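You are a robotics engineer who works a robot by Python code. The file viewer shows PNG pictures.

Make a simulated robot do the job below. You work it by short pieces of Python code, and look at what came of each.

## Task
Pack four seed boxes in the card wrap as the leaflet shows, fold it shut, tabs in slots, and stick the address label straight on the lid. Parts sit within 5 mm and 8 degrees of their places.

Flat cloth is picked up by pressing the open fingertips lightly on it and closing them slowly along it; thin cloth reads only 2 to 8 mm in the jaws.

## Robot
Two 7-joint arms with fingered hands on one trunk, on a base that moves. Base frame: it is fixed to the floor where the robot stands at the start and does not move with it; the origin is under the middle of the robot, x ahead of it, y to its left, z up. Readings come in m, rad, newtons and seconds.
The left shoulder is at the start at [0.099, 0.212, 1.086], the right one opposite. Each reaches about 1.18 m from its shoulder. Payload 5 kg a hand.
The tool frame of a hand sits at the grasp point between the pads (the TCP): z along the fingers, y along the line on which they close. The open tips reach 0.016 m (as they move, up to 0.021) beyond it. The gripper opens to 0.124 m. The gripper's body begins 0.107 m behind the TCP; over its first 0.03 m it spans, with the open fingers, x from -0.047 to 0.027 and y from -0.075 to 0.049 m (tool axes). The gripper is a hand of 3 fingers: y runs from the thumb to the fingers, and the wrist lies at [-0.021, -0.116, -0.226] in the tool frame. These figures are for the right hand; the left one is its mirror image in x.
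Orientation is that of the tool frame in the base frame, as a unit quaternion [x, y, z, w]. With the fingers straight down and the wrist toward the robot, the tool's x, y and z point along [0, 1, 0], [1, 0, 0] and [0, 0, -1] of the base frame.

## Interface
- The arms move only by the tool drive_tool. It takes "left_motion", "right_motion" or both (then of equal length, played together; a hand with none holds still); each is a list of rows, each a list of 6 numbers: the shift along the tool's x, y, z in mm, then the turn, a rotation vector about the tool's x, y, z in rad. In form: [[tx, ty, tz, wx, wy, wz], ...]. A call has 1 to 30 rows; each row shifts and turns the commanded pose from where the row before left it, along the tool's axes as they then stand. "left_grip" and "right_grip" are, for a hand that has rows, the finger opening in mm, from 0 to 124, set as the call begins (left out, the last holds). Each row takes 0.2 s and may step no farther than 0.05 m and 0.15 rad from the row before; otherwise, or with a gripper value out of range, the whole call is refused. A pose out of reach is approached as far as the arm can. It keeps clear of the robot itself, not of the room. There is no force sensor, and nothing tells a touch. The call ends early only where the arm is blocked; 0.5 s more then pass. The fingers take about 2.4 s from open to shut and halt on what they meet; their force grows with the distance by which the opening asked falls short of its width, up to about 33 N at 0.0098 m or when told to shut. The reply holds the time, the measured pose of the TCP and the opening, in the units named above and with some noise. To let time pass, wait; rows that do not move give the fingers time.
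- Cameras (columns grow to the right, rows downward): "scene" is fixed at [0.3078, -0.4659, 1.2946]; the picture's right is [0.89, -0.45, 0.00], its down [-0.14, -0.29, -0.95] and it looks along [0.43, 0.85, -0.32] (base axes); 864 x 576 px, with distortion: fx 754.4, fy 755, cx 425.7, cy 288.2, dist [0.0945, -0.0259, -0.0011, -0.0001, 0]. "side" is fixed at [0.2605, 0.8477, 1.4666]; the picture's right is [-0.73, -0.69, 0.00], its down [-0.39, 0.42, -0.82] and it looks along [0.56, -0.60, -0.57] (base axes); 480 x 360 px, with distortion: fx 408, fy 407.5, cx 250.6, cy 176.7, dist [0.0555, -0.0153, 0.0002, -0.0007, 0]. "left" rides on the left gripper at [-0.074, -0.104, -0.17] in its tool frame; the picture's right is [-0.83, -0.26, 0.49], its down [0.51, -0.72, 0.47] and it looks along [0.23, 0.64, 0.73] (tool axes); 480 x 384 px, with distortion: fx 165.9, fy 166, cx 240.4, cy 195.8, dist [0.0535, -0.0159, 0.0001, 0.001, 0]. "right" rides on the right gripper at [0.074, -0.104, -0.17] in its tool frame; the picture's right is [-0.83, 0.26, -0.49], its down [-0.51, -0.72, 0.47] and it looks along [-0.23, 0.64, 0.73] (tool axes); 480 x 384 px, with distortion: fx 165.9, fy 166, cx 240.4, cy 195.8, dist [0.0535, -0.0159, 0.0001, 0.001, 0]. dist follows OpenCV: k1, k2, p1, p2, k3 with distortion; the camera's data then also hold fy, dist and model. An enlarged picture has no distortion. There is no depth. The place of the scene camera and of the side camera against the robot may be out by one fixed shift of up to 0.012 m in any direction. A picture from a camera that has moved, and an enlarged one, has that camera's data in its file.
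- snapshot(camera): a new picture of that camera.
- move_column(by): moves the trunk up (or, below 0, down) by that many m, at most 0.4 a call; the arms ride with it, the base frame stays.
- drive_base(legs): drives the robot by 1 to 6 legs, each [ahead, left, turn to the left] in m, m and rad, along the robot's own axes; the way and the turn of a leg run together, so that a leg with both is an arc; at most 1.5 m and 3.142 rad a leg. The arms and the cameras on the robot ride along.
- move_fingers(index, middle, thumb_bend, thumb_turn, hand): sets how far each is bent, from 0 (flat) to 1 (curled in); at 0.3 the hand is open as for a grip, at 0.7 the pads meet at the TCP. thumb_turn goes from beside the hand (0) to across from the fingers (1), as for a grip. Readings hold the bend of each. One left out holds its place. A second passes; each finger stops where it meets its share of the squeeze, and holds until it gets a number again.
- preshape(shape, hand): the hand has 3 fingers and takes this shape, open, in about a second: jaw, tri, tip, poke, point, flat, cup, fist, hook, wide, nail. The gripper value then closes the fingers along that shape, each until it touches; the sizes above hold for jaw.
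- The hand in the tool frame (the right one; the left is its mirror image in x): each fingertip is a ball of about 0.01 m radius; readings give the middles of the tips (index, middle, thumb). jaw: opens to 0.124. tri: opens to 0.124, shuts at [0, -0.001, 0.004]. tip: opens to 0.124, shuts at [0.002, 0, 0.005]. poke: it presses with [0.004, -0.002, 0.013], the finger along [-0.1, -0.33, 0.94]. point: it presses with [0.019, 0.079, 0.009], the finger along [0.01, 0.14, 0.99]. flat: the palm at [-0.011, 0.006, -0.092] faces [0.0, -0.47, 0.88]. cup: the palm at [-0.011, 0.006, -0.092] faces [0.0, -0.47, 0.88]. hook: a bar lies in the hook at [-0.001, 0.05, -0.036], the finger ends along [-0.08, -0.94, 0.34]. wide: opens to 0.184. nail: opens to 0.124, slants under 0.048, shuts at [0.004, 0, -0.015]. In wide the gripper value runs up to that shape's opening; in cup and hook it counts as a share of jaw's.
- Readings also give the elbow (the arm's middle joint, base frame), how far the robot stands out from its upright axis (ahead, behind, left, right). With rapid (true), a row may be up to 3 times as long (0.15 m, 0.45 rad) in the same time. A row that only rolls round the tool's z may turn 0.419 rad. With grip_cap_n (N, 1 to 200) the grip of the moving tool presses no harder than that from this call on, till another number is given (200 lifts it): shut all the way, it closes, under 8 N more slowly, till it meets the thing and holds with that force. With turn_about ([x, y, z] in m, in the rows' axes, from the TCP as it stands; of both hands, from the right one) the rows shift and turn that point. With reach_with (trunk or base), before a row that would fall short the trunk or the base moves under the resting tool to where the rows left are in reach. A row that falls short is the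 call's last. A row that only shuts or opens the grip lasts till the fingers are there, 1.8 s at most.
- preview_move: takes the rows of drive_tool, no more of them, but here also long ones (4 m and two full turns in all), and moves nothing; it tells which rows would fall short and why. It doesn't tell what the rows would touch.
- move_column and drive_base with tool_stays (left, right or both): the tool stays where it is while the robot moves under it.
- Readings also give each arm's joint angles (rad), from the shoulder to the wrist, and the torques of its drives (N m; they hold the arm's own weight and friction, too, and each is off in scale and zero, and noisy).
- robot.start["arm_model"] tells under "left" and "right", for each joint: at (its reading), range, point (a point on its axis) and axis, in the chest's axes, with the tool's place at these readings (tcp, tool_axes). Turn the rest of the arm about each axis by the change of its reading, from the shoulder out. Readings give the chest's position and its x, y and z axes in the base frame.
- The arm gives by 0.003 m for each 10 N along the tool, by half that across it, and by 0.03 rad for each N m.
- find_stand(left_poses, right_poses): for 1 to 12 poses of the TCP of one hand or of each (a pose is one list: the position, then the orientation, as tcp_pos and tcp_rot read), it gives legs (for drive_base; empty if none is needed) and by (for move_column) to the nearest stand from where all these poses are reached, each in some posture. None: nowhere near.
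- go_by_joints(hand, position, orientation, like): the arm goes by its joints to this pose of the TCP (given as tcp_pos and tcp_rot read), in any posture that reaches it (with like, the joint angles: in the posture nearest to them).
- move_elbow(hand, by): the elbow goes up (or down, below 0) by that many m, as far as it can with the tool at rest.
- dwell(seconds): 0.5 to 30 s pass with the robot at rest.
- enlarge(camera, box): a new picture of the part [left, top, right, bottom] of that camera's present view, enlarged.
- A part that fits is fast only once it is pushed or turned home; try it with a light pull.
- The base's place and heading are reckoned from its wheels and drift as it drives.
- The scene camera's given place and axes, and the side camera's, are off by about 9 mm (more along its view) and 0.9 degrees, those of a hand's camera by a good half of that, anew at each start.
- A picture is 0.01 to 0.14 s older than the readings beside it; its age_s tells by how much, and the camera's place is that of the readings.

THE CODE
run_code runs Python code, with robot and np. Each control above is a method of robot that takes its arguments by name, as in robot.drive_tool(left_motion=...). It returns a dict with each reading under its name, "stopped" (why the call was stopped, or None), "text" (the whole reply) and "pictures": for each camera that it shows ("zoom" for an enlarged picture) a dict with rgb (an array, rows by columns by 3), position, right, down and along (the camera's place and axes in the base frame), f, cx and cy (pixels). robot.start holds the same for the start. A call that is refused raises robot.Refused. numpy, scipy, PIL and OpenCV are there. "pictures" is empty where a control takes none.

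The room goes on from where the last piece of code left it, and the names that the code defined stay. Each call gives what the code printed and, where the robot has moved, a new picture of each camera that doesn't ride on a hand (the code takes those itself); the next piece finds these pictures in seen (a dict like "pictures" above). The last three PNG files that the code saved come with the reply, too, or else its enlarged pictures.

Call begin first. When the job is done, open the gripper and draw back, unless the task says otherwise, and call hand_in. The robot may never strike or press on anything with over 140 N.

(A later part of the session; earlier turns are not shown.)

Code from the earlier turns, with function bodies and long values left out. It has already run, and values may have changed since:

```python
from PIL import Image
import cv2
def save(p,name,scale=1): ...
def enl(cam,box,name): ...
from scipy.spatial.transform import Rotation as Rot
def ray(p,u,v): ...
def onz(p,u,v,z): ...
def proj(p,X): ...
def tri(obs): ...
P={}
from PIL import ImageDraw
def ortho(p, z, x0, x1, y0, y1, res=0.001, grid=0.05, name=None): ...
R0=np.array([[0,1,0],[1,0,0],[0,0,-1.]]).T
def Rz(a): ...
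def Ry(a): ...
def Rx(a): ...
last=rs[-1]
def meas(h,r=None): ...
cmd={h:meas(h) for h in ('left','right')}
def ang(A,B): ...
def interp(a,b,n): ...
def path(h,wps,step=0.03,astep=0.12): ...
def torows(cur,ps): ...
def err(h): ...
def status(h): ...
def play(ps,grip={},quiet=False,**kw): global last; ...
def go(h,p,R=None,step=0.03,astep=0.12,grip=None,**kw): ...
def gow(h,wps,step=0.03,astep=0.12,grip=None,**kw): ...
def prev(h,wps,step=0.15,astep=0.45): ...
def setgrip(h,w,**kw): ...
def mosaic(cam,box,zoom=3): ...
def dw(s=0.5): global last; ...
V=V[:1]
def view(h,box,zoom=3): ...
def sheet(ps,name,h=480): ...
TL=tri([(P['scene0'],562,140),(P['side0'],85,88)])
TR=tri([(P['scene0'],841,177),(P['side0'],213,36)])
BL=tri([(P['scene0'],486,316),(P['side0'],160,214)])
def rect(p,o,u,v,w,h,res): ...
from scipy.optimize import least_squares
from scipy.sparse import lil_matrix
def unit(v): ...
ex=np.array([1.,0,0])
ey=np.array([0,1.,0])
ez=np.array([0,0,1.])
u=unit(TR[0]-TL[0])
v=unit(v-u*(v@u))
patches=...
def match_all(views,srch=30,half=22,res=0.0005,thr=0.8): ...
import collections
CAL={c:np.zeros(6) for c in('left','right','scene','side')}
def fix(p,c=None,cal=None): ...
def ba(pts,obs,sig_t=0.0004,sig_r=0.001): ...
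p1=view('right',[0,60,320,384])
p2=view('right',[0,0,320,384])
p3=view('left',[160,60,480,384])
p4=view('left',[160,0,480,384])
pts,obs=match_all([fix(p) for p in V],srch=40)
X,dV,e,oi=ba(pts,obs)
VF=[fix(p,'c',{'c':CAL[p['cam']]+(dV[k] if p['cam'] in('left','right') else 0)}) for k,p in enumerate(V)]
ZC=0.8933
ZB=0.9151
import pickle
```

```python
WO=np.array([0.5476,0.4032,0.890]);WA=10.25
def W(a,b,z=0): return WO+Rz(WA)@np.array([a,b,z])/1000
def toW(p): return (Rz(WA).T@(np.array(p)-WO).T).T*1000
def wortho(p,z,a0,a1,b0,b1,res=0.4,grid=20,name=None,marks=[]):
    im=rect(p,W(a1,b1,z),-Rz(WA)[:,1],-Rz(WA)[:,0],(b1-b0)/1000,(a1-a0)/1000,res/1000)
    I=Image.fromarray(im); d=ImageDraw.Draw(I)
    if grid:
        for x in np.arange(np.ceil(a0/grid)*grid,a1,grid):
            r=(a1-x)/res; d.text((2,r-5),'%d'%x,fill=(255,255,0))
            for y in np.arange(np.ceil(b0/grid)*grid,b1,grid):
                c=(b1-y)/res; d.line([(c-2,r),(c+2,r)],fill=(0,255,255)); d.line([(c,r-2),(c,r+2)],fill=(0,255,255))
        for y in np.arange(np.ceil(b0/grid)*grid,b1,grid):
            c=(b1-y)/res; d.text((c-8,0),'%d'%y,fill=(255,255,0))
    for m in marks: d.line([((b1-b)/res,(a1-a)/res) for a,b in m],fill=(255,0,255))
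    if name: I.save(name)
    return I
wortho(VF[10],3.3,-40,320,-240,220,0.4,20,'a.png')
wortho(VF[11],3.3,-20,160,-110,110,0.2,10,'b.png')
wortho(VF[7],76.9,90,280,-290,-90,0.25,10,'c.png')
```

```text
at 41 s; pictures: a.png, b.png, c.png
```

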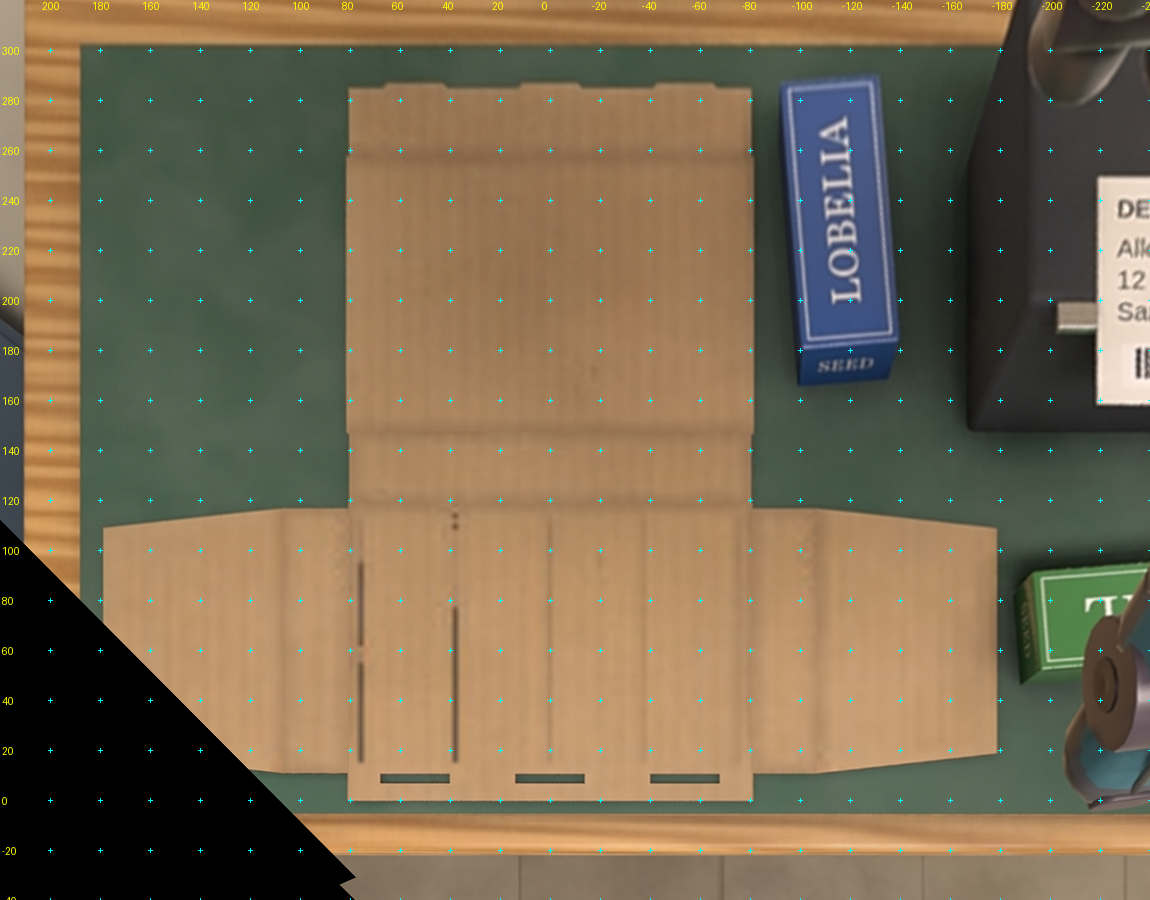

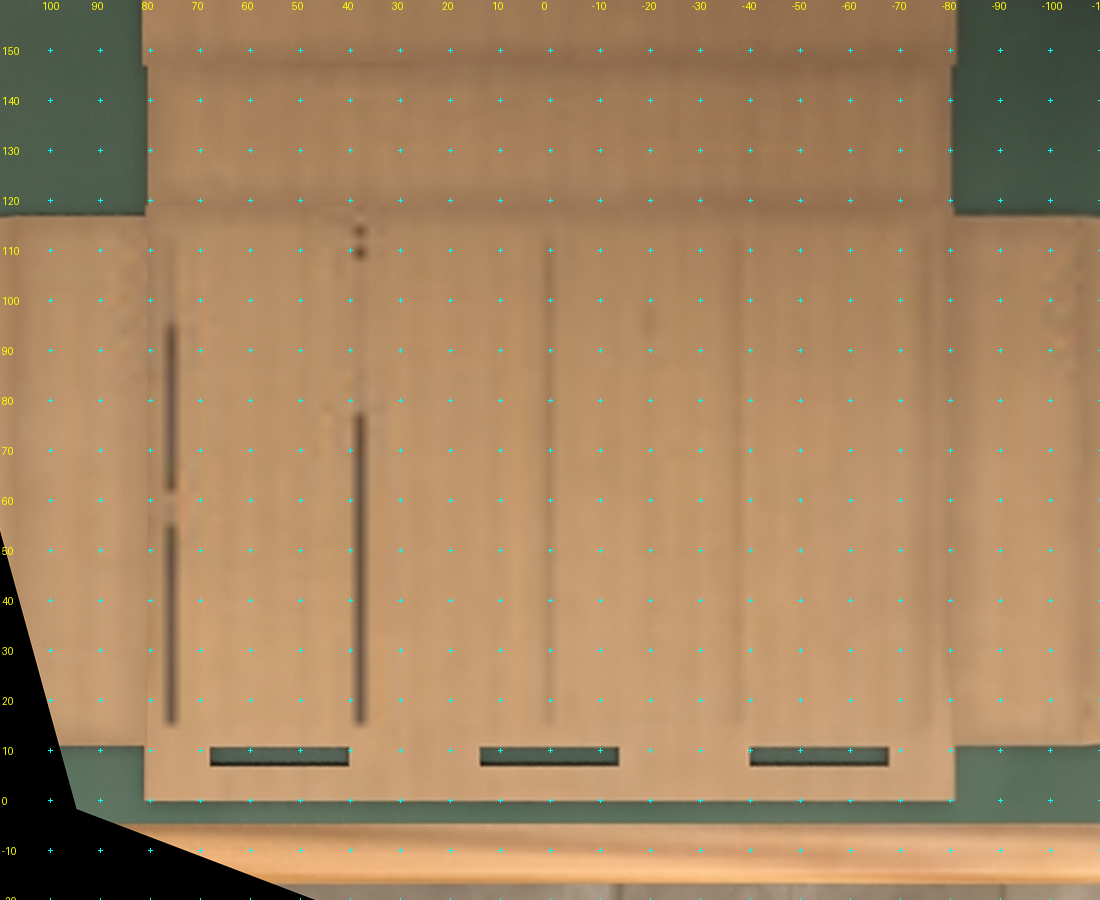

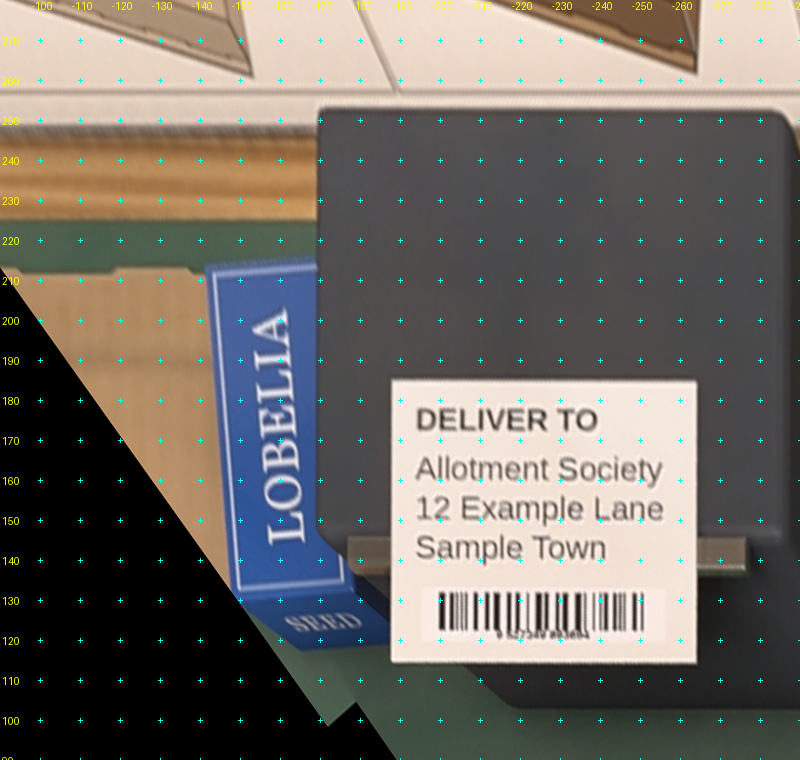

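```python
go('right',[0.6839,-0.16,1.22],R0)
last=robot.move_elbow(hand='right',by=-0.15);print(last['right_elbow'],last['stopped']);status('right')
SC=fix(P['scene0'],'scene')
pos=np.array([0.60,0.42,1.08]);xr=unit(pos+np.array([0,0,0.04])-SC['position']);zr=unit(-ez+xr*xr[2]);Rv=np.stack([xr,np.cross(zr,xr),zr],1)
go('left',pos,Rv);dw()
def handview(h,cam='scene',yr=(-130,130),zr=(-170,30),res=0.4,plane='yz',off=0,label=''):
    p0,R=meas(h);C=fix(P[cam+'0'],cam) if cam in('scene','side') else fix(robot.snapshot(camera=cam)['pictures'][cam],cam)
    u=R[:,1] if plane=='yz' else R[:,0];n=R[:,0] if plane=='yz' else R[:,1]
    o=p0+u*yr[0]/1000+R[:,2]*zr[0]/1000+n*off/1000
    cs=proj(C,[o+u*a/1000+R[:,2]*b/1000 for a in(0,yr[1]-yr[0]) for b in (0,zr[1]-zr[0])])
    Hh,Ww=C['rgb'].shape[:2]
    box=[max(0,int(cs[:,0].min())),max(0,int(cs[:,1].min())),min(Ww,int(cs[:,0].max())+1),min(Hh,int(cs[:,1].max())+1)]
    q=fix(robot.enlarge(camera=cam,box=box)['pictures']['zoom'],cam)
    I=Image.fromarray(rect(q,o,u,R[:,2],(yr[1]-yr[0])/1000,(zr[1]-zr[0])/1000,res/1000));d=ImageDraw.Draw(I)
    g=20 if res>0.2 else 10
    for a in range(int(np.ceil(yr[0]/g))*g,yr[1],g):
        d.text(((a-yr[0])/res-6,0),str(a),fill=(255,0,0))
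        for b in range(int(np.ceil(zr[0]/g))*g,zr[1],g):
            c,r=(a-yr[0])/res,(b-zr[0])/res;d.line([(c-2,r),(c+2,r)],fill=(255,0,0));d.line([(c,r-2),(c,r+2)],fill=(255,0,0))
    for b in range(int(np.ceil(zr[0]/g))*g,zr[1],g): d.text((0,(b-zr[0])/res-5),str(b),fill=(255,0,0))
    for t in last[h+'_fingertips']:
        c,r=((t[1] if plane=='yz' else t[0])*1000-yr[0])/res,(t[2]*1000-zr[0])/res;d.ellipse([c-2,r-2,c+2,r+2],fill=(0,255,0))
    d.text((30,15),label,fill=(255,255,255))
    print(label,last[h+'_gripper_width'],last[h+'_fingertips'],last[h+'_bend'])
    return I
ims=[handview('left',res=0.5,label='jaw124')]
for w in (100,40,0):
    setgrip('left',w,quiet=True);dw();ims.append(handview('left',res=0.5,label='jaw%d'%w))
def grid(ims,nc,name):
    w=max(i.width for i in ims);h=max(i.height for i in ims);nr=(len(ims)+nc-1)//nc
    S=Image.new('RGB',(w*nc,h*nr))
    for k,i in enumerate(ims):S.paste(i,(k%nc*w,k//nc*h))
    S.save(name)
grid(ims,2,'a.png')
last=robot.preshape(shape='nail',hand='left');ims=[]
for w in (48,30,10,0):
    setgrip('left',w,quiet=True);dw();ims.append(handview('left',yr=(-60,60),zr=(-70,20),res=0.2,label='nail%d'%w))
grid(ims,2,'b.png')
```

```text
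right t=42.3 pos [ 0.6825 -0.1577  1.2208] err mm [-1.4  2.3  0.8] deg [ 0.  -0.2  0.2] w 0.1238 q [ 2.75  0.84 -1.42  1.91 -1.61  1.66 -2.09]
[0.4716, -0.505, 1.1594] None
right t=44.1 pos [ 0.6808 -0.1591  1.2216] err mm [-3.1  0.9  1.6] deg [ 0.  -0.3  0.2] w 0.1238 q [ 2.37  0.71 -0.9   1.9  -1.83  1.99 -2.14]
left t=45.6 pos [0.5994 0.4208 1.0789] err mm [-0.6  0.8 -1.1] deg [-0.1  0.2 -0.2] w 0.1236 q [ 1.34  1.21  0.02  2.01  1.61 -1.7   0.33]
jaw124 0.1236 [[-0.0089, 0.0707, 0.004], [0.0157, 0.072, 0.0053], [-0.0003, -0.0718, 0.0028]] [0.3, 0.3, 0.3, 0.97]
jaw100 0.1001 [[-0.0086, 0.0592, 0.0046], [0.0157, 0.0596, 0.0053], [-0.0001, -0.0608, 0.0041]] [0.38, 0.38, 0.38, 0.98]
jaw40 0.0397 [[-0.0083, 0.03, 0.0047], [0.0151, 0.0295, 0.0054], [0.0003, -0.0307, 0.0048]] [0.57, 0.57, 0.57, 1.0]
jaw0 0.0002 [[-0.0103, 0.0053, 0.005], [0.0136, 0.002, 0.0016], [0.0003, -0.0039, 0.0013]] [0.71, 0.72, 0.71, 1.0]
nail48 0.0482 [[-0.0027, 0.0337, -0.0153], [0.0131, -0.0039, -0.0576], [-0.0031, -0.0351, -0.0161]] [0.64, 0.93, 0.44, 1.0]
nail30 0.0299 [[-0.004, 0.0247, -0.014], [0.0131, -0.0039, -0.0576], [-0.0037, -0.0261, -0.0161]] [0.71, 0.93, 0.5, 1.0]
nail10 0.0097 [[-0.0043, 0.0149, -0.0128], [0.0131, -0.0039, -0.0576], [-0.002, -0.0174, -0.0168]] [0.74, 0.93, 0.5, 1.0]
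nail0 0.0 [[-0.007, 0.0051, -0.015], [0.0123, -0.004, -0.0657], [-0.0024, -0.0072, -0.0175]] [0.76, 0.98, 0.56, 1.0]
at 63 s; pictures: scene, side, a.png, b.png
```

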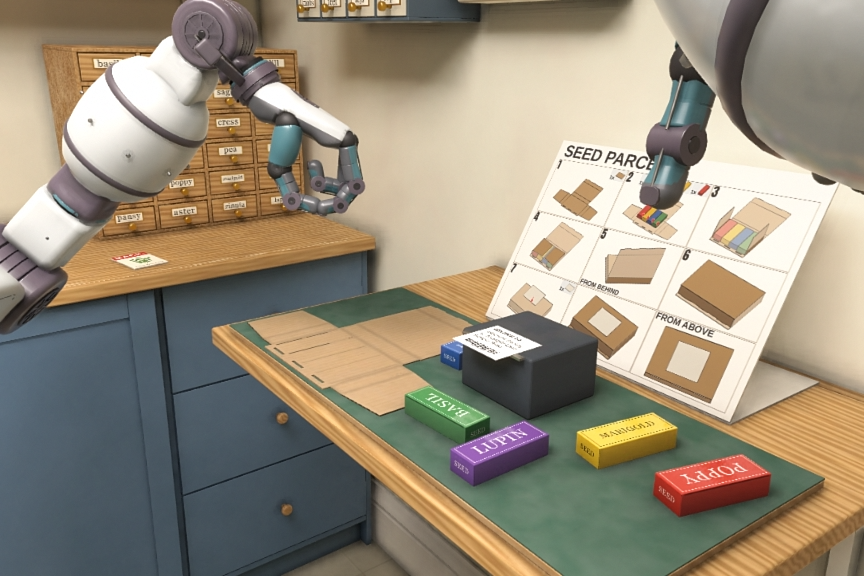

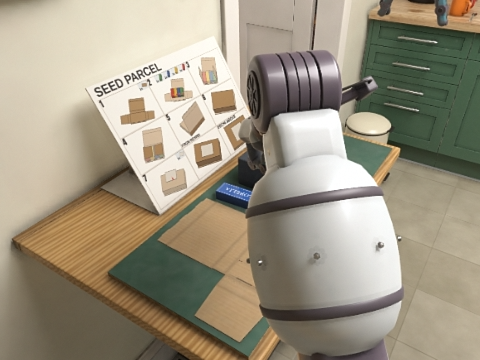

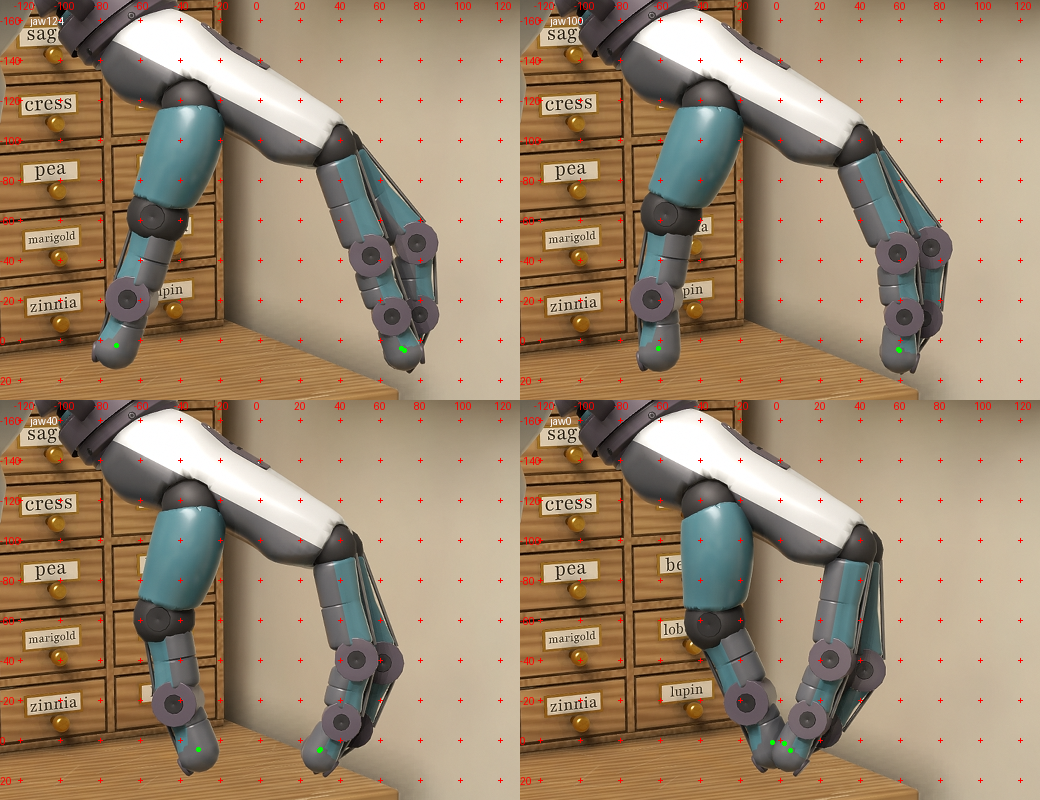

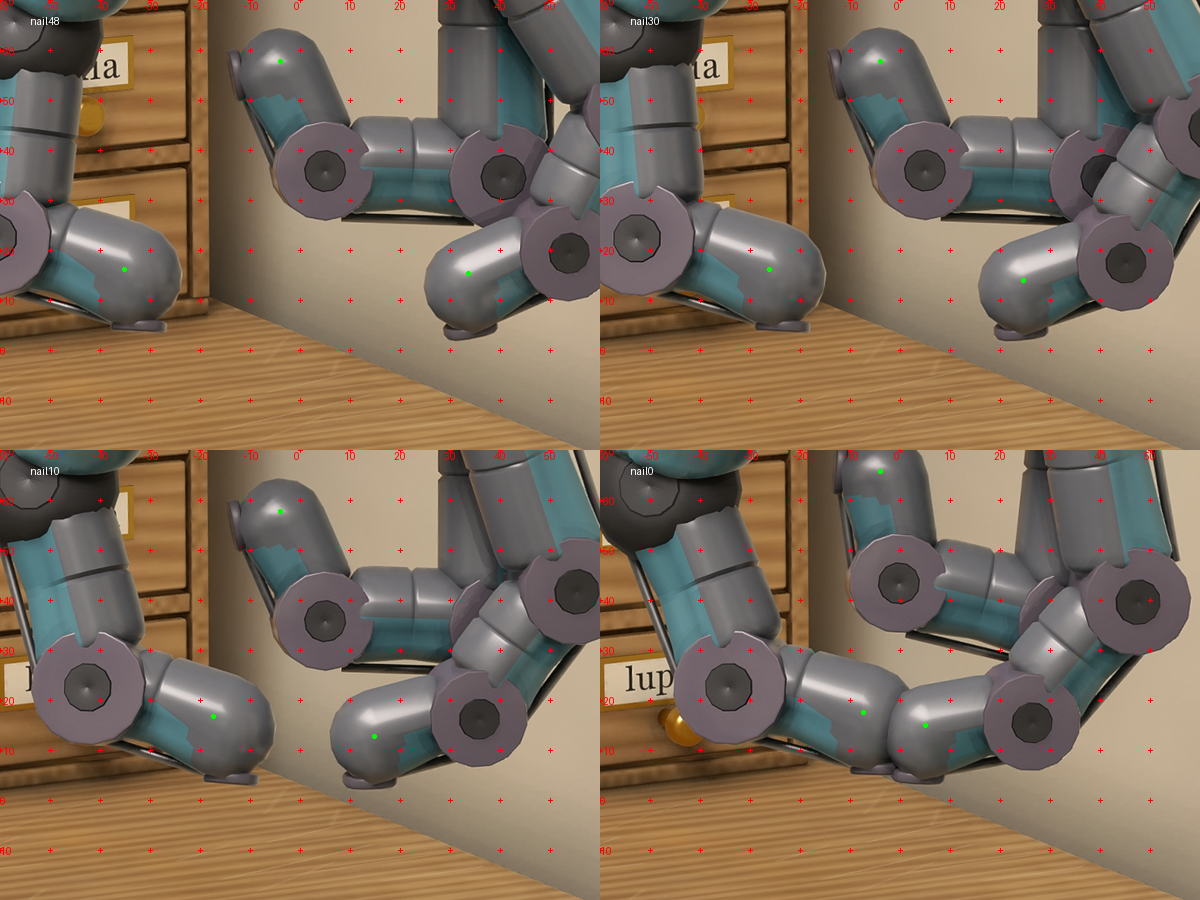

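```python
last=robot.preshape(shape='jaw',hand='left')
def zoomat(cam,X,half,name=None):
    C=fix(P[cam+'0'],cam) if cam in('scene','side') else fix(robot.snapshot(camera=cam)['pictures'][cam],cam)
    u,v=proj(C,X)[0];Hh,Ww=C['rgb'].shape[:2];hv=half*Hh/Ww
    u=min(max(u,half),Ww-half);v=min(max(v,hv),Hh-hv)
    q=robot.enlarge(camera=cam,box=[int(u-half),int(v-hv),int(u+half),int(v+hv)])['pictures']['zoom'];q['cam']=cam
    q=fix(q,cam)
    if name: save(q,name)
    return q
def draw(q,lines,name=None,col=(255,0,255),scale=1):
    I=Image.fromarray(q['rgb'])
    if scale!=1:I=I.resize((int(I.width*scale),int(I.height*scale)),Image.LANCZOS)
    d=ImageDraw.Draw(I)
    for l in lines:
        uv=(proj(q,l)+0.5)*scale-0.5
        if len(uv)==1: d.ellipse([uv[0,0]-2,uv[0,1]-2,uv[0,0]+2,uv[0,1]+2],outline=col)
        else: d.line([tuple(x) for x in uv],fill=col)
    if name:I.save(name)
    return I
q=zoomat('scene',W(15,-150,0),50)
draw(q,[[W(19,-179,z)] for z in(3.3,0,-5,-10)]+[[W(-6,-179,z)] for z in(0,-5,-10)],'a.png');P['t1']=q
q=zoomat('scene',W(15,150,0),50);draw(q,[[W(19,179,z)] for z in(3.3,0,-5,-10)],'b.png')
q=zoomat('scene',W(140,-80,0),50);draw(q,[[W(147,-81,z)] for z in(3.3,0,-5,-10)],'c.png')
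```

```text
at 66 s; pictures: scene, side, a.png, b.png, c.png
```

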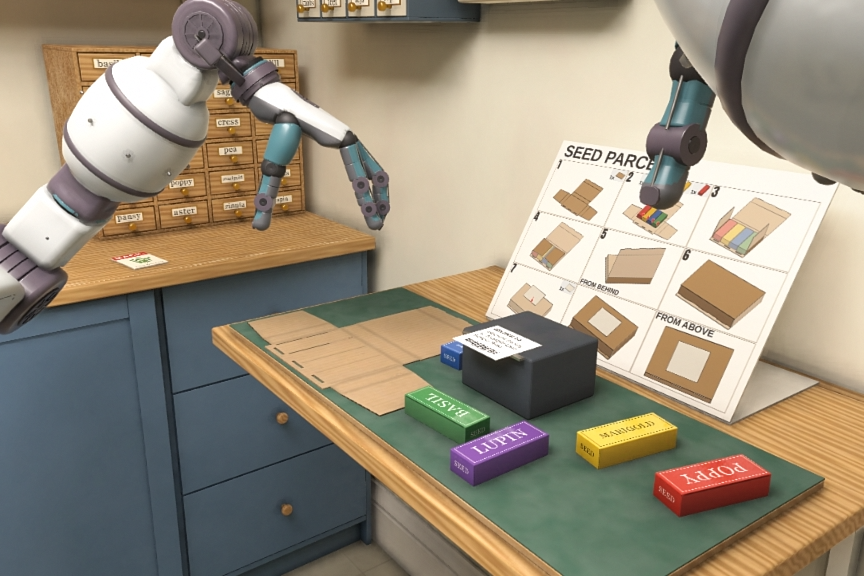

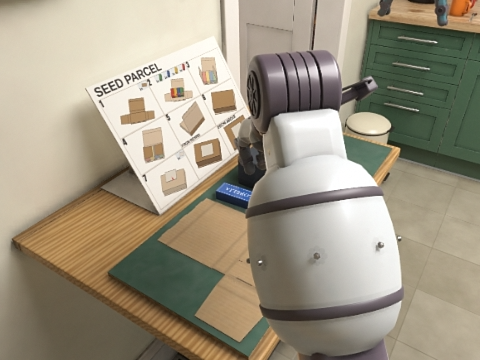

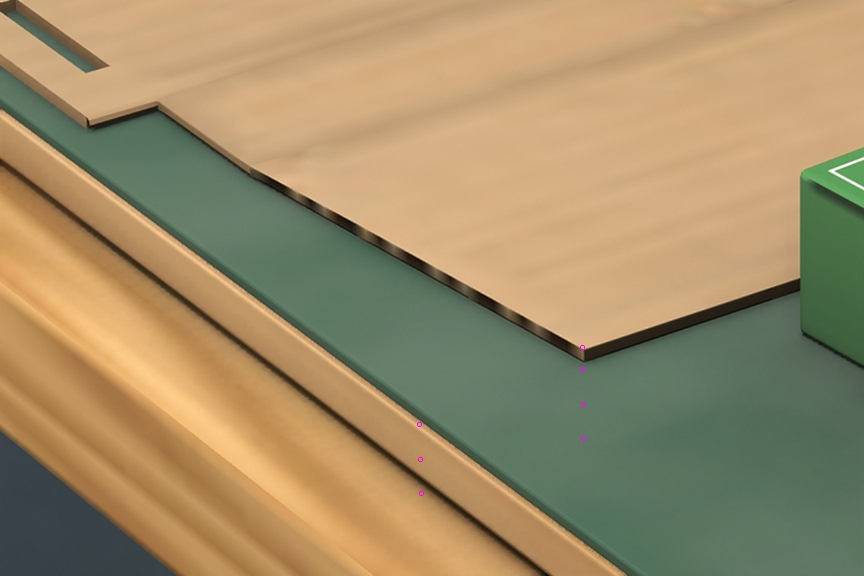

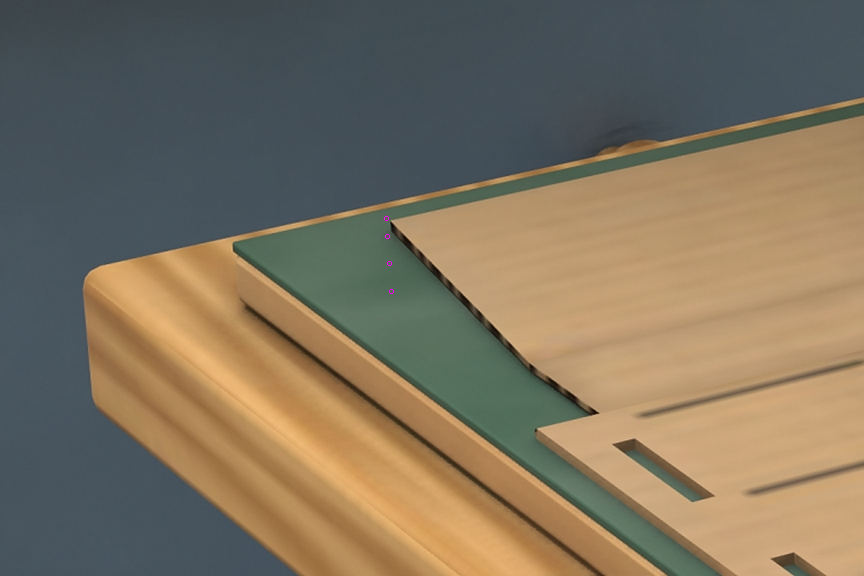

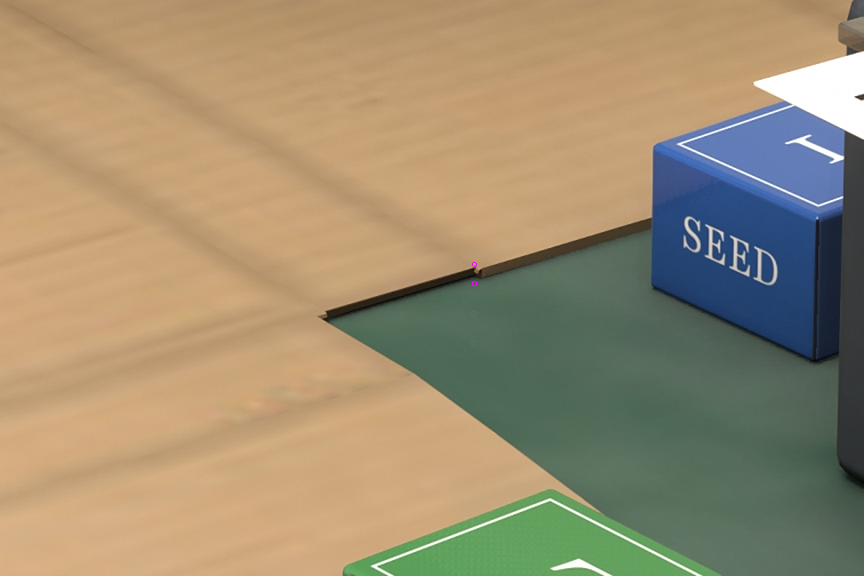

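```python
WO=np.array([0.5476,0.4032,0.8912])
def ptempl(p,c,R,L,Wd,m=6,res=0.25):
    # image: up = R[:,0], left = R[:,1]
    return rect(p,c+R[:,0]*(L/2+m)/1000+R[:,1]*(Wd/2+m)/1000,-R[:,1],-R[:,0],(Wd+2*m)/1000-1e-9,(L+2*m)/1000-1e-9,res/1000)
def outline(im,L,Wd,m=6,res=0.25):
    I=Image.fromarray(im);d=ImageDraw.Draw(I)
    for x in (m/res,(m+Wd)/res):
        for y in (m/res,(m+L)/res): d.line([(x-8,y),(x+8,y)],fill=(0,255,255));d.line([(x,y-8),(x,y+8)],fill=(0,255,255))
    return I
BL_,BW_=99.2,36.8
BOX={'yellow':[np.array([0.801,0.0548,ZB]),0.2,7],'red':[np.array([0.8182,-0.0412,ZB]),-4.9,7],'green':[np.array([0.658,0.182,ZB]),104.3,8],'blue':[np.array([0.785,0.3305,ZB]),14.5,2],'purple':[np.array([0.670,0.090,ZB]),10,7]}
def symfit(nm):
    c,a,k=BOX[nm]
    for it in range(4):
        im=ptempl(VF[k],c,Rz(a),BL_,BW_).astype(np.float32)
        g=cv2.GaussianBlur(im.min(2) if nm!='yellow' else -im[...,1],(0,0),1.0);g=g-cv2.GaussianBlur(g,(0,0),4)
        def pk(pr,c0,w=14):
            s=pr[c0-w:c0+w+1];i=int(s.argmax());i=min(max(i,1),2*w-1);return c0-w+i+0.5*(s[i-1]-s[i+1])/(s[i-1]-2*s[i]+s[i+1])
        H,Wd=g.shape;w=14 if it==0 else 5
        l1,r1=pk(g[50:130].mean(0),34,w),pk(g[50:130].mean(0),161,w);l2,r2=pk(g[315:395].mean(0),34,w),pk(g[315:395].mean(0),161,w)
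        t,b=pk(g[:,50:145].mean(1),34,w),pk(g[:,50:145].mean(1),411,w)
        db=-((l1+r1+l2+r2)/4-(6+BW_/2)/0.25)*0.25;da=-((t+b)/2-(6+BL_/2)/0.25)*0.25;dth=np.degrees(-((l1+r1)-(l2+r2))/2/265)
        c=c+Rz(a)@np.array([da,db,0])/1000;a+=dth
    BOX[nm][:2]=c,a;print(nm,c,round(a,2),toW(c).round(1),round((r1-l1)*.25,1),round((b-t)*.25,1))
    return outline(ptempl(VF[k],c,Rz(a),BL_,BW_),BL_,BW_)
grid([symfit(n) for n in BOX],5,'a.png')
```

```text
yellow [0.801  0.0554 0.9151] -0.07 [ 187.5 -387.3   23.9] 30.8 93.5
red [ 0.8168 -0.0407  0.9151] -4.94 [ 185.9 -484.7   23.9] 30.8 96.5
green [0.6572 0.1824 0.9151] 104.78 [  68.6 -236.7   23.9] 30.9 93.7
blue [0.782  0.3304 0.9151] 14.79 [ 217.7 -113.4   23.9] 30.8 93.7
purple [0.6701 0.0901 0.9151] 10.27 [  64.8 -329.9   23.9] 30.8 93.7
at 66 s; pictures: a.png
```

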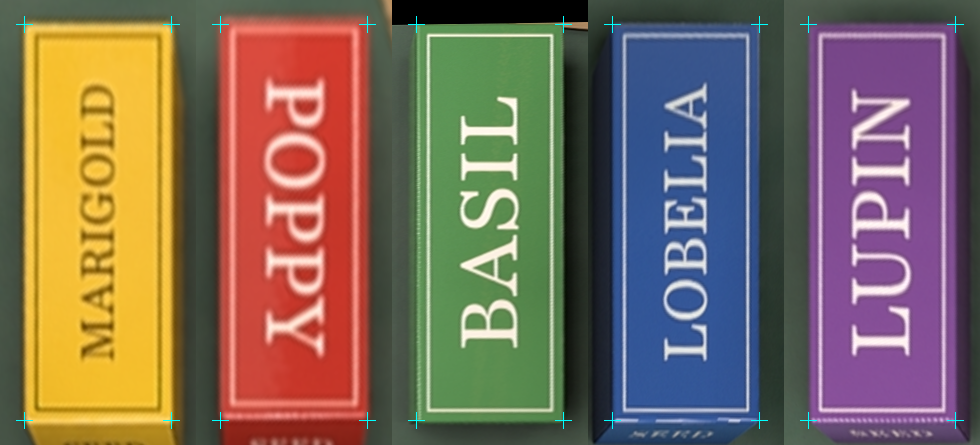

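```python
BOX['red'][0]=BOX['red'][0]+Rz(-4.94)[:,0]*0.0014;BL_=99.7
L0=fix(P['left0'],'left')
print(tri([(SC,281,419),(L0,317/2,584/2)]),tri([(SC,286,510),(L0,393/2,589/2)]))
TEM={n:ptempl(VF[k],c,Rz(a),BL_,BW_,m=-1,res=0.25) for n,(c,a,k) in BOX.items()}
def fine(h,p,R=None,tol=0.6,n=4,rot=True,mask=np.ones(3)):
    p=np.array(p,float);R=cmd[h][1] if R is None else R
    for i in range(n):
        dw(0.5);m=meas(h);e=(p-m[0])*mask;er=Rot.from_matrix(R@m[1].T).as_rotvec()
        if np.linalg.norm(e)*1000<tol and (not rot or np.linalg.norm(er)<0.006): break
        play({h:[(cmd[h][0]+0.8*e,(Rot.from_rotvec(0.8*er).as_matrix() if rot and np.linalg.norm(er)>0.004 else np.eye(3))@cmd[h][1])]},quiet=True)
    else: dw(0.5)
    m=meas(h);print('fine',h,i,'res mm',((m[0]-p)*1000).round(1),'deg',np.degrees(Rot.from_matrix(m[1]@R.T).as_rotvec()).round(2),'bias',((cmd[h][0]-m[0])*1000).round(1))
def rel(h,d,step=0.01,**kw): return go(h,cmd[h][0]+np.array(d)/1000,None,step=step,**kw)
go('left',[0.58,0.66,1.10],Rz(0)@R0);print(last['left_elbow'])
def grasp_pose(nm,z=20.5,dx=2,dy=0):
    c,a,_=BOX[nm];R=Rz(a)@R0;p=c+R[:,0]*dx/1000+R[:,1]*dy/1000;p[2]=WO[2]+z/1000;return p,R
p,R=grasp_pose('green',dy=0.5)
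prev('right',[(p+[0,0,0.15],R),(p,R)])
```

```text
(array([0.9258, 1.743 , 0.1164]), [55.6, 55.6]) (array([ 0.8499,  1.5157, -0.0894]), [32.5, 32.5])
left t=70.5 pos [0.5808 0.6609 1.1005] err mm [0.8 0.9 0.5] deg [-0.2 -0.  -0.2] w 0.1165 q [ 1.02  1.31  0.44  1.75  1.35 -1.78  0.07]
[0.171, 0.6791, 0.9942]
right hand would fall short: row 4, 5, 6 (row 4: joint 7 at its end (1 is at the shoulder); short by 0.049 m and 0.244 rad; another posture of the arm reaches the last pose; with reach_with the robot looks for a place from which the rows are in reach)
right fingertips at the last pose, as now bent (base frame): [[0.63, 0.25, 0.908], [0.654, 0.257, 0.907], [0.675, 0.114, 0.91]]
at 71 s; pictures: scene, side
```

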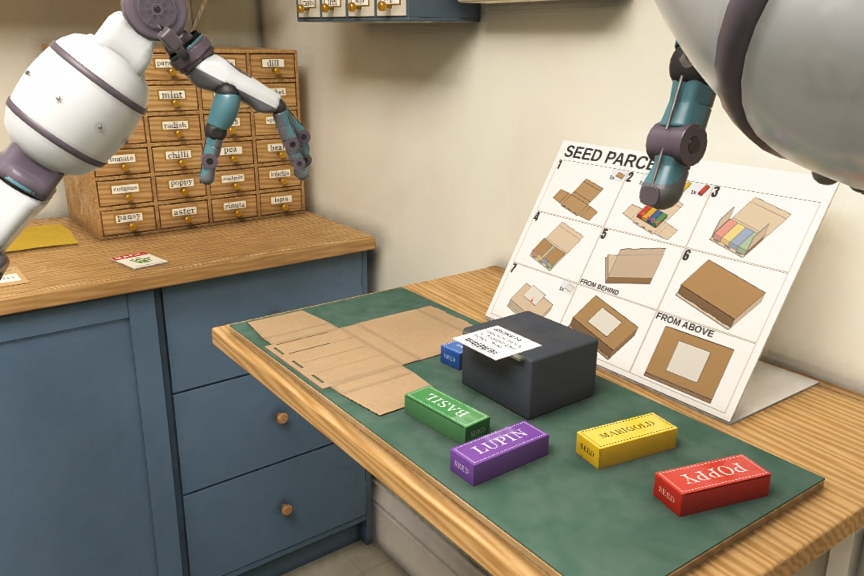

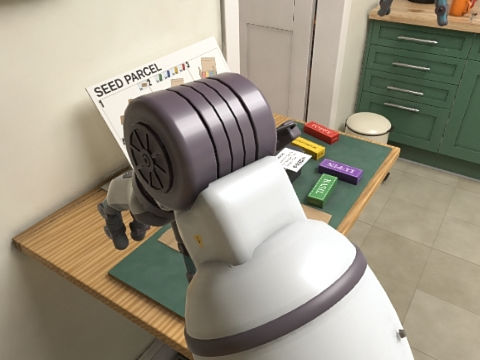

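```python
def plane_of(p,a,b):
    o,d1=ray(p,*a);_,d2=ray(p,*b);n=unit(np.cross(d1,d2));return n,n@o
n1,c1=plane_of(SC,(0,291),(374,237));n2,c2=plane_of(L0,(268/2,520/2),(262/2,760/2))
for x in(0.2,0.5,0.8):
    print('counter edge',x,np.linalg.solve(np.array([n1,n2,ex]),np.array([c1,c2,x])))
AM=robot.start['arm_model']
def fk(h,q,full=False,chest=None):
    m=AM[h];C=np.array(last['chest axes']).T;c0=np.array(last['chest position']) if chest is None else chest
    R=np.eye(3);t=np.zeros(3);ps=[];axs=[]
    for i in range(7):
        a=unit(m['axis'][i]);pt=np.array(m['point'][i]);ps.append(c0+C@(R@pt+t));axs.append(C@R@a)
        Q=Rot.from_rotvec(a*(q[i]-m['at'][i])).as_matrix();t=t+R@(pt-Q@pt);R=R@Q
    p=c0+C@(R@np.array(m['tcp'])+t);T=C@R@np.array(m['tool_axes']).T
    return (p,T,np.array(ps),np.array(axs)) if full else (p,T)
def ik(h,p,R,q0,it=60,center=0.0,chest=None):
    q=np.array(q0,float);lim=np.array(AM[h]['range']);lo,hi=lim[:,0]+0.03,lim[:,1]-0.03
    for k in range(it):
        a,T,ps,ax=fk(h,q,True,chest);e=np.r_[p-a,0.3*Rot.from_matrix(R@T.T).as_rotvec()]
        if np.linalg.norm(e)<2e-4 and (center==0 or k>25):break
        J=np.r_[np.cross(ax,a-ps).T,0.3*ax.T];free=np.ones(7)
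        for _ in range(2):
            Jf=J*free;Ji=Jf.T@np.linalg.inv(Jf@Jf.T+1e-4*np.eye(6));dq=Ji@e
            if center and k<25: dq+=(np.eye(7)-Ji@Jf)@(-center*((q-lim.mean(1))/(hi-lo)*2)**3)*free
            free=free*(~(((q<=lo)&(dq<0))|((q>=hi)&(dq>0))))
        q=np.clip(q+dq*min(1,0.3/max(abs(dq).max(),1e-9)),lo,hi)
    a,T=fk(h,q,chest=chest);return q,np.linalg.norm(np.r_[p-a,0.3*Rot.from_matrix(R@T.T).as_rotvec()])
def margin(h,q): lim=np.array(AM[h]['range']);return np.minimum(q-lim[:,0],lim[:,1]-q).min()
def postures(h,p,R,n=30,seed=0,show=6):
    rng=np.random.default_rng(seed);lim=np.array(AM[h]['range']);S=[]
    for i in range(n):
        q,e=ik(h,p,R,rng.uniform(lim[:,0],lim[:,1]),80,center=0.3)
        if e<1e-3 and not any(np.abs(q-s).max()<0.3 for s in S):S.append(q)
    S.sort(key=lambda q:-margin(h,q))
    for q in S[:show]:print(q.round(2),'margin %.2f'%margin(h,q),'elbow',fk(h,q,True)[2][3].round(2))
    return S
for h in cmd: print(h,fk(h,last[h+'_joint angles'])[0],meas(h)[0])
S=postures('right',p+[0,0,0.1],R)
print();postures('right',W(64.5,-57,25),Rz(WA)@R0)
print();postures('right',*grasp_pose('red'));
```

```text
counter edge 0.2 [0.2    0.8775 0.8969]
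counter edge 0.5 [0.5    0.9491 0.8856]
counter edge 0.8 [0.8    1.0207 0.8744]
left [0.5808 0.6589 1.0998] [0.5808 0.6609 1.1005]
right [ 0.6817 -0.1595  1.2206] [ 0.6818 -0.1597  1.2225]
[ 2.26  0.31 -1.32  1.61  1.95 -1.27 -0.52] margin 0.71 elbow [ 0.56 -0.33  1.12]
[ 2.44  0.33 -1.55  1.61 -0.99  1.11  2.53] margin 0.47 elbow [ 0.55 -0.34  1.19]

[ 2.45 -0.12 -1.66  1.66 -1.99  1.46 -1.48] margin 0.28 elbow [ 0.56 -0.12  1.2 ]
[ 2.13 -0.13 -1.39  1.66  0.86 -1.75  1.48] margin 0.26 elbow [ 0.57 -0.11  1.06]

[ 2.29  0.59 -1.57  1.81 -2.11  1.43 -1.81] margin 0.57 elbow [ 0.51 -0.45  1.12]
[ 1.98  0.54 -1.16  1.81  0.82 -1.67  1.16] margin 0.34 elbow [ 0.52 -0.43  1.  ]
[ 1.41 -0.22 -0.16  1.81 -0.27 -1.97  0.15] margin 0.04 elbow [ 0.45 -0.1   0.78]
at 71 s; pictures: none, as the robot has not moved
```

```python
def gbj(h,p,R,like):
    global last
    last=robot.go_by_joints(hand=h,position=[float(v) for v in p],orientation=[float(v) for v in Rot.from_matrix(R).as_quat()],like=[float(v) for v in like])
    cmd[h]=(np.array(p,float),R);print(last['stopped']);status(h)
go('right',[0.60,-0.08,1.18],Rz(20)@R0)
tp,tR=np.array([0.60,0.02,1.15]),Rz(70)@R0
q,e=ik('right',tp,tR,S[0],center=0.3);print(q,e)
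gbj('right',tp,tR,q)
go('right',p+[0,0,0.12],R,grip=108)
dw();status('right');print(last['right_elbow'],last['right_fingertips'])
```

```text
right t=74.5 pos [ 0.5994 -0.0785  1.1808] err mm [-0.6  1.5  0.8] deg [ 0.1 -0.3  0.1] w 0.1238 q [ 2.41  0.76 -1.01  2.11 -1.63  1.75 -2.15]
[ 2.2482  0.5951 -0.951   1.9585  1.7405 -1.5138  0.2087] 1.0554569542204668e-07
None
right t=81.0 pos [0.6012 0.021  1.1489] err mm [ 1.2  1.  -1.1] deg [ 0.   0.  -0.1] w 0.1238 q [ 2.5   0.69 -1.24  1.95  1.89 -1.31  0.16]
right t=83.2 pos [0.6541 0.1822 1.0321] err mm [-1.  -0.2  0.4] deg [ 0.1 -0.1  0. ] w 0.1082 q [ 2.27  0.3  -1.29  1.6   1.96 -1.3  -0.51]
right t=84.0 pos [0.6542 0.1818 1.0323] err mm [-0.9 -0.6  0.6] deg [ 0.3 -0.2 -0.1] w 0.1082 q [ 2.27  0.31 -1.29  1.61  1.96 -1.3  -0.51]
[0.5669, -0.3245, 1.1273] [[0.0074, 0.0632, 0.0046], [-0.0155, 0.0641, 0.0045], [-0.0005, -0.0649, 0.0041]]
at 84 s; pictures: scene, side
```

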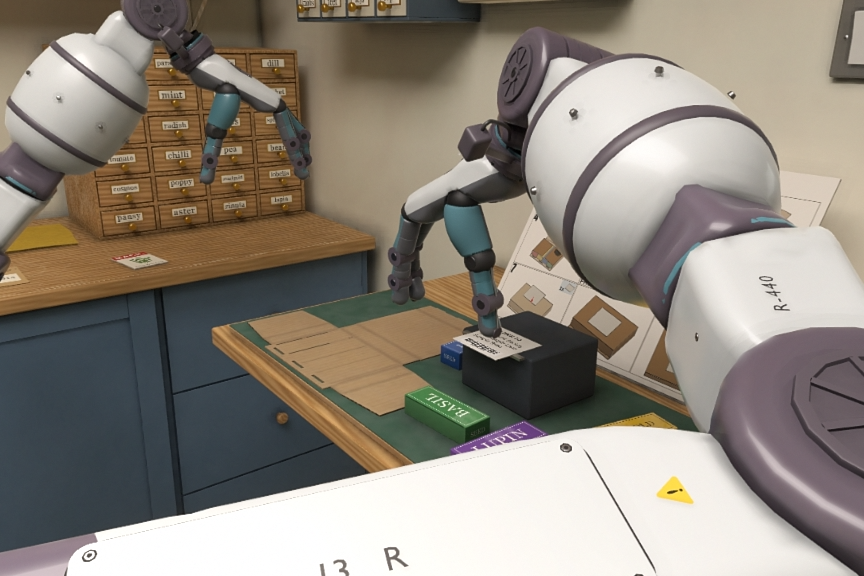

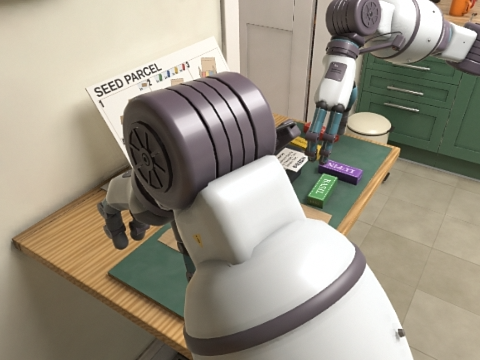

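```python
go('right',p+[0,0,0.028],R,step=0.015)
fine('right',p+[0,0,0.028],R)
q=zoomat('right',BOX['green'][0],110);save(q,'a.png',1.5)
q=zoomat('side',BOX['green'][0],50);save(q,'b.png',1.3)
```

```text
right t=88.1 pos [0.6542 0.1823 0.9393] err mm [-0.9 -0.1 -0.4] deg [ 0.3 -0.2 -0.1] w 0.1082 q [ 2.16  0.33 -1.35  1.66  1.87 -1.22 -0.54]
fine right 3 res mm [-0.2 -0.2  0.3] deg [-0.36  0.07 -0.42] bias [ 0.4  0.9 -1.4]
at 97 s; pictures: scene, side, a.png, b.png
```

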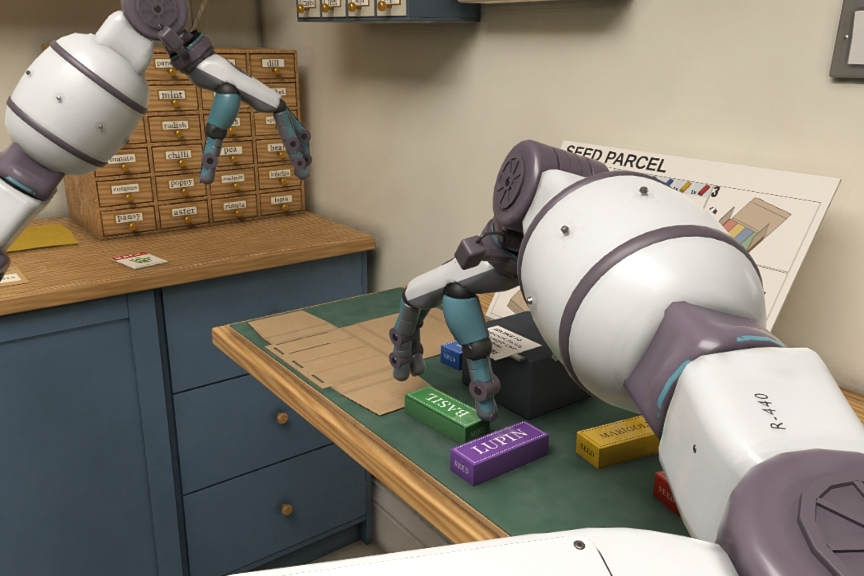

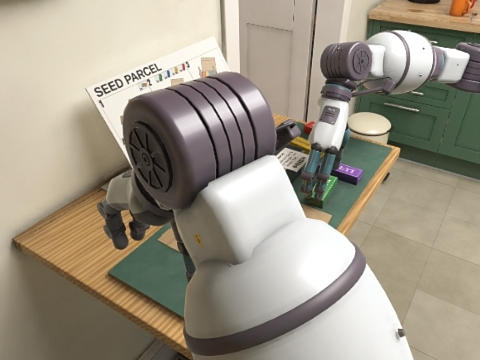

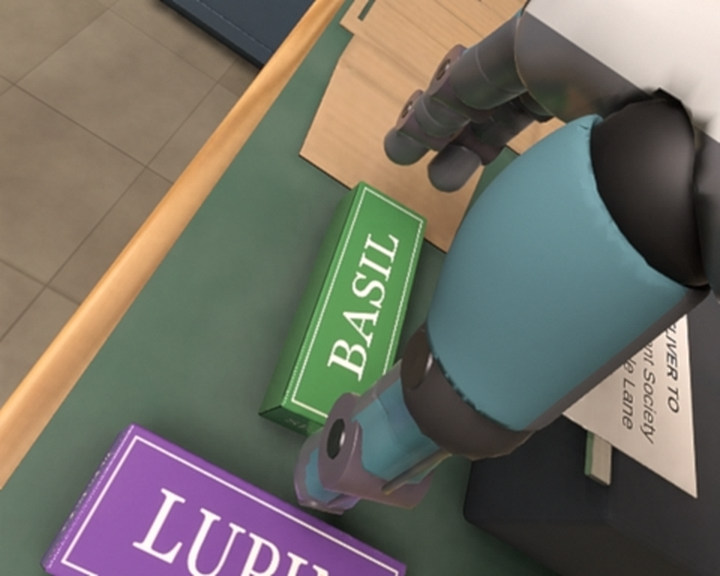

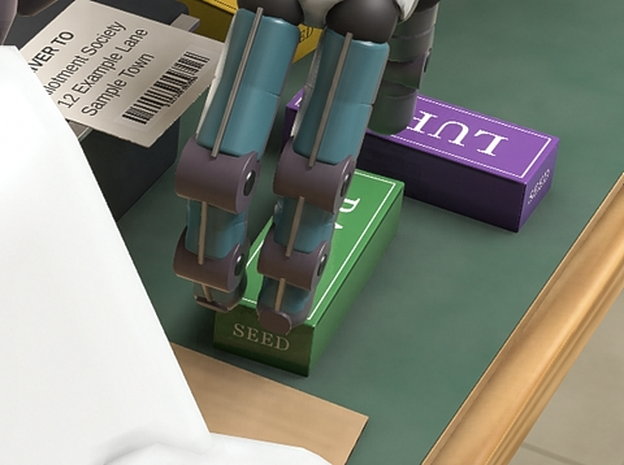

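```python
rel('right',[0,0,-27],step=0.007);dw();print((meas('right')[0]-p)*1000)
setgrip('right',88,grip_cap_n=8);dw();print(last['right_gripper_width'],last['right_fingertips'],last['right_bend'])
rel('right',[0,0,20],step=0.005);dw()
print(last['right_gripper_width'],last['right_fingertips'])
def track(nm,views,c,R,tem=None,L=None,Wd=None,res=0.25,mask=None,dof=6,verbose=True,srch=24):
    T=TEM[nm] if tem is None else tem;L=L or BL_-2;Wd=Wd or BW_-2
    Tg=cv2.GaussianBlur(cv2.cvtColor(T,cv2.COLOR_RGB2GRAY).astype(np.float32),(0,0),1.5);h=26
    gy=np.linspace(h,T.shape[0]-h-1,max(3,int(T.shape[0]/34))).astype(int);gx=np.linspace(h,T.shape[1]-h-1,max(3,int(T.shape[1]/44))).astype(int)
    for it in range(3):
        O=[];s=srch if it==0 else 8
        for k,pv in enumerate(views):
            im=ptempl(pv,c,R,L,Wd,m=s*res,res=res);g=cv2.GaussianBlur(cv2.cvtColor(im,cv2.COLOR_RGB2GRAY).astype(np.float32),(0,0),1.5)
            for y in gy:
                for x in gx:
                    t=Tg[y-h:y+h+1,x-h:x+h+1];gx_,gy_=np.gradient(t);ev=np.linalg.eigvalsh(np.cov(np.stack([gx_.ravel(),gy_.ravel()])))
                    if ev[0]<0.08*ev[1] or ev[0]<0.5: continue
                    m=cv2.matchTemplate(g[y-h:y+h+2*s+1,x-h:x+h+2*s+1],t,cv2.TM_CCOEFF_NORMED);j,i=np.unravel_index(m.argmax(),m.shape)
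                    if m[j,i]<0.8 or j in(0,m.shape[0]-1) or i in (0,m.shape[1]-1): continue
                    dx=0.5*(m[j,i-1]-m[j,i+1])/(m[j,i-1]-2*m[j,i]+m[j,i+1]-1e-9);dy=0.5*(m[j-1,i]-m[j+1,i])/(m[j-1,i]-2*m[j,i]+m[j+1,i]-1e-9)
                    loc=np.array([L/2-y*res,Wd/2-x*res,0])/1000;ob=np.array([L/2-(y+j-s+dy)*res,Wd/2-(x+i-s+dx)*res,0])/1000
                    O.append((k,loc,proj(pv,c+R@ob)[0]))
        if len(O)<4: print('track fail',nm,len(O));return None
        def pose(x):
            if dof==3: return c+np.array([x[0],x[1],0]),Rot.from_rotvec([0,0,x[2]]).as_matrix()@R
            return c+x[:3],Rot.from_rotvec(x[3:]).as_matrix()@R
        def f(x):
            c2,R2=pose(x);return np.concatenate([(proj(views[k],c2+R2@l)[0]-u)/views[k]['f']*np.linalg.norm(c-views[k]['position'])*1000 for k,l,u in O])
        s_=least_squares(f,np.zeros(dof),loss='soft_l1',f_scale=0.2,x_scale=0.01);c,R=pose(s_.x)
    e=Rot.from_matrix(Rz(WA).T@R).as_euler('ZYX',degrees=True)
    if verbose:print(nm,'W',toW(c).round(1),'yaw/pitch/roll',e.round(2),'n',collections.Counter(k for k,_,_ in O),'rms %.2f'%np.sqrt(np.mean(s_.fun**2)))
    return c,R
def inhand(nm,h,guess):
    m=meas(h);c=m[0]+m[1]@guess[0];R=m[1]@guess[1]
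    q=zoomat(h,c,60);t=track(nm,[q],c,R)
    if t is None: return guess,q
    g=(m[1].T@(t[0]-m[0]),m[1].T@t[1]);print('in hand',(g[0]*1000).round(1),np.degrees(Rot.from_matrix(g[1]@R0).as_rotvec()).round(2));return g,q
G0=(np.array([-0.002,0,-0.0035]),R0.T)
G,q=inhand('green','right',G0);save(q,'a.png')
```

```text
right t=100.1 pos [0.6562 0.1825 0.9129] err mm [ 0.9 -0.6  1.3] deg [-0.3  0.2 -0.1] w 0.1082 q [ 2.13  0.33 -1.36  1.66  1.83 -1.2  -0.53]
[0.9605 0.1936 1.6   ]
right t=102.4 pos [0.6561 0.1826 0.9133] err mm [ 0.8 -0.5  1.7] deg [-0.3  0.1 -0.1] w 0.0966 q [ 2.13  0.33 -1.36  1.66  1.83 -1.2  -0.53]
0.0967 [[0.0072, 0.0581, 0.005], [-0.0146, 0.0573, 0.0044], [-0.0001, -0.0578, 0.004]] [0.39, 0.39, 0.39, 0.98]
right t=104.7 pos [0.656  0.1836 0.9314] err mm [ 0.7  0.5 -0.2] deg [-0.3  0.1 -0.1] w 0.0967 q [ 2.15  0.33 -1.35  1.66  1.85 -1.22 -0.52]
0.0967 [[0.0072, 0.0581, 0.005], [-0.0146, 0.0573, 0.0044], [-0.0001, -0.0578, 0.004]]
green W [  71.1 -233.9   43.2] yaw/pitch/roll [94.33  0.53 -0.53] n Counter({0: 23}) rms 0.02
in hand [-3.5  1.2 -3.3] [ 0.2  -0.69 -0.22]
at 107 s; pictures: scene, side, a.png
```

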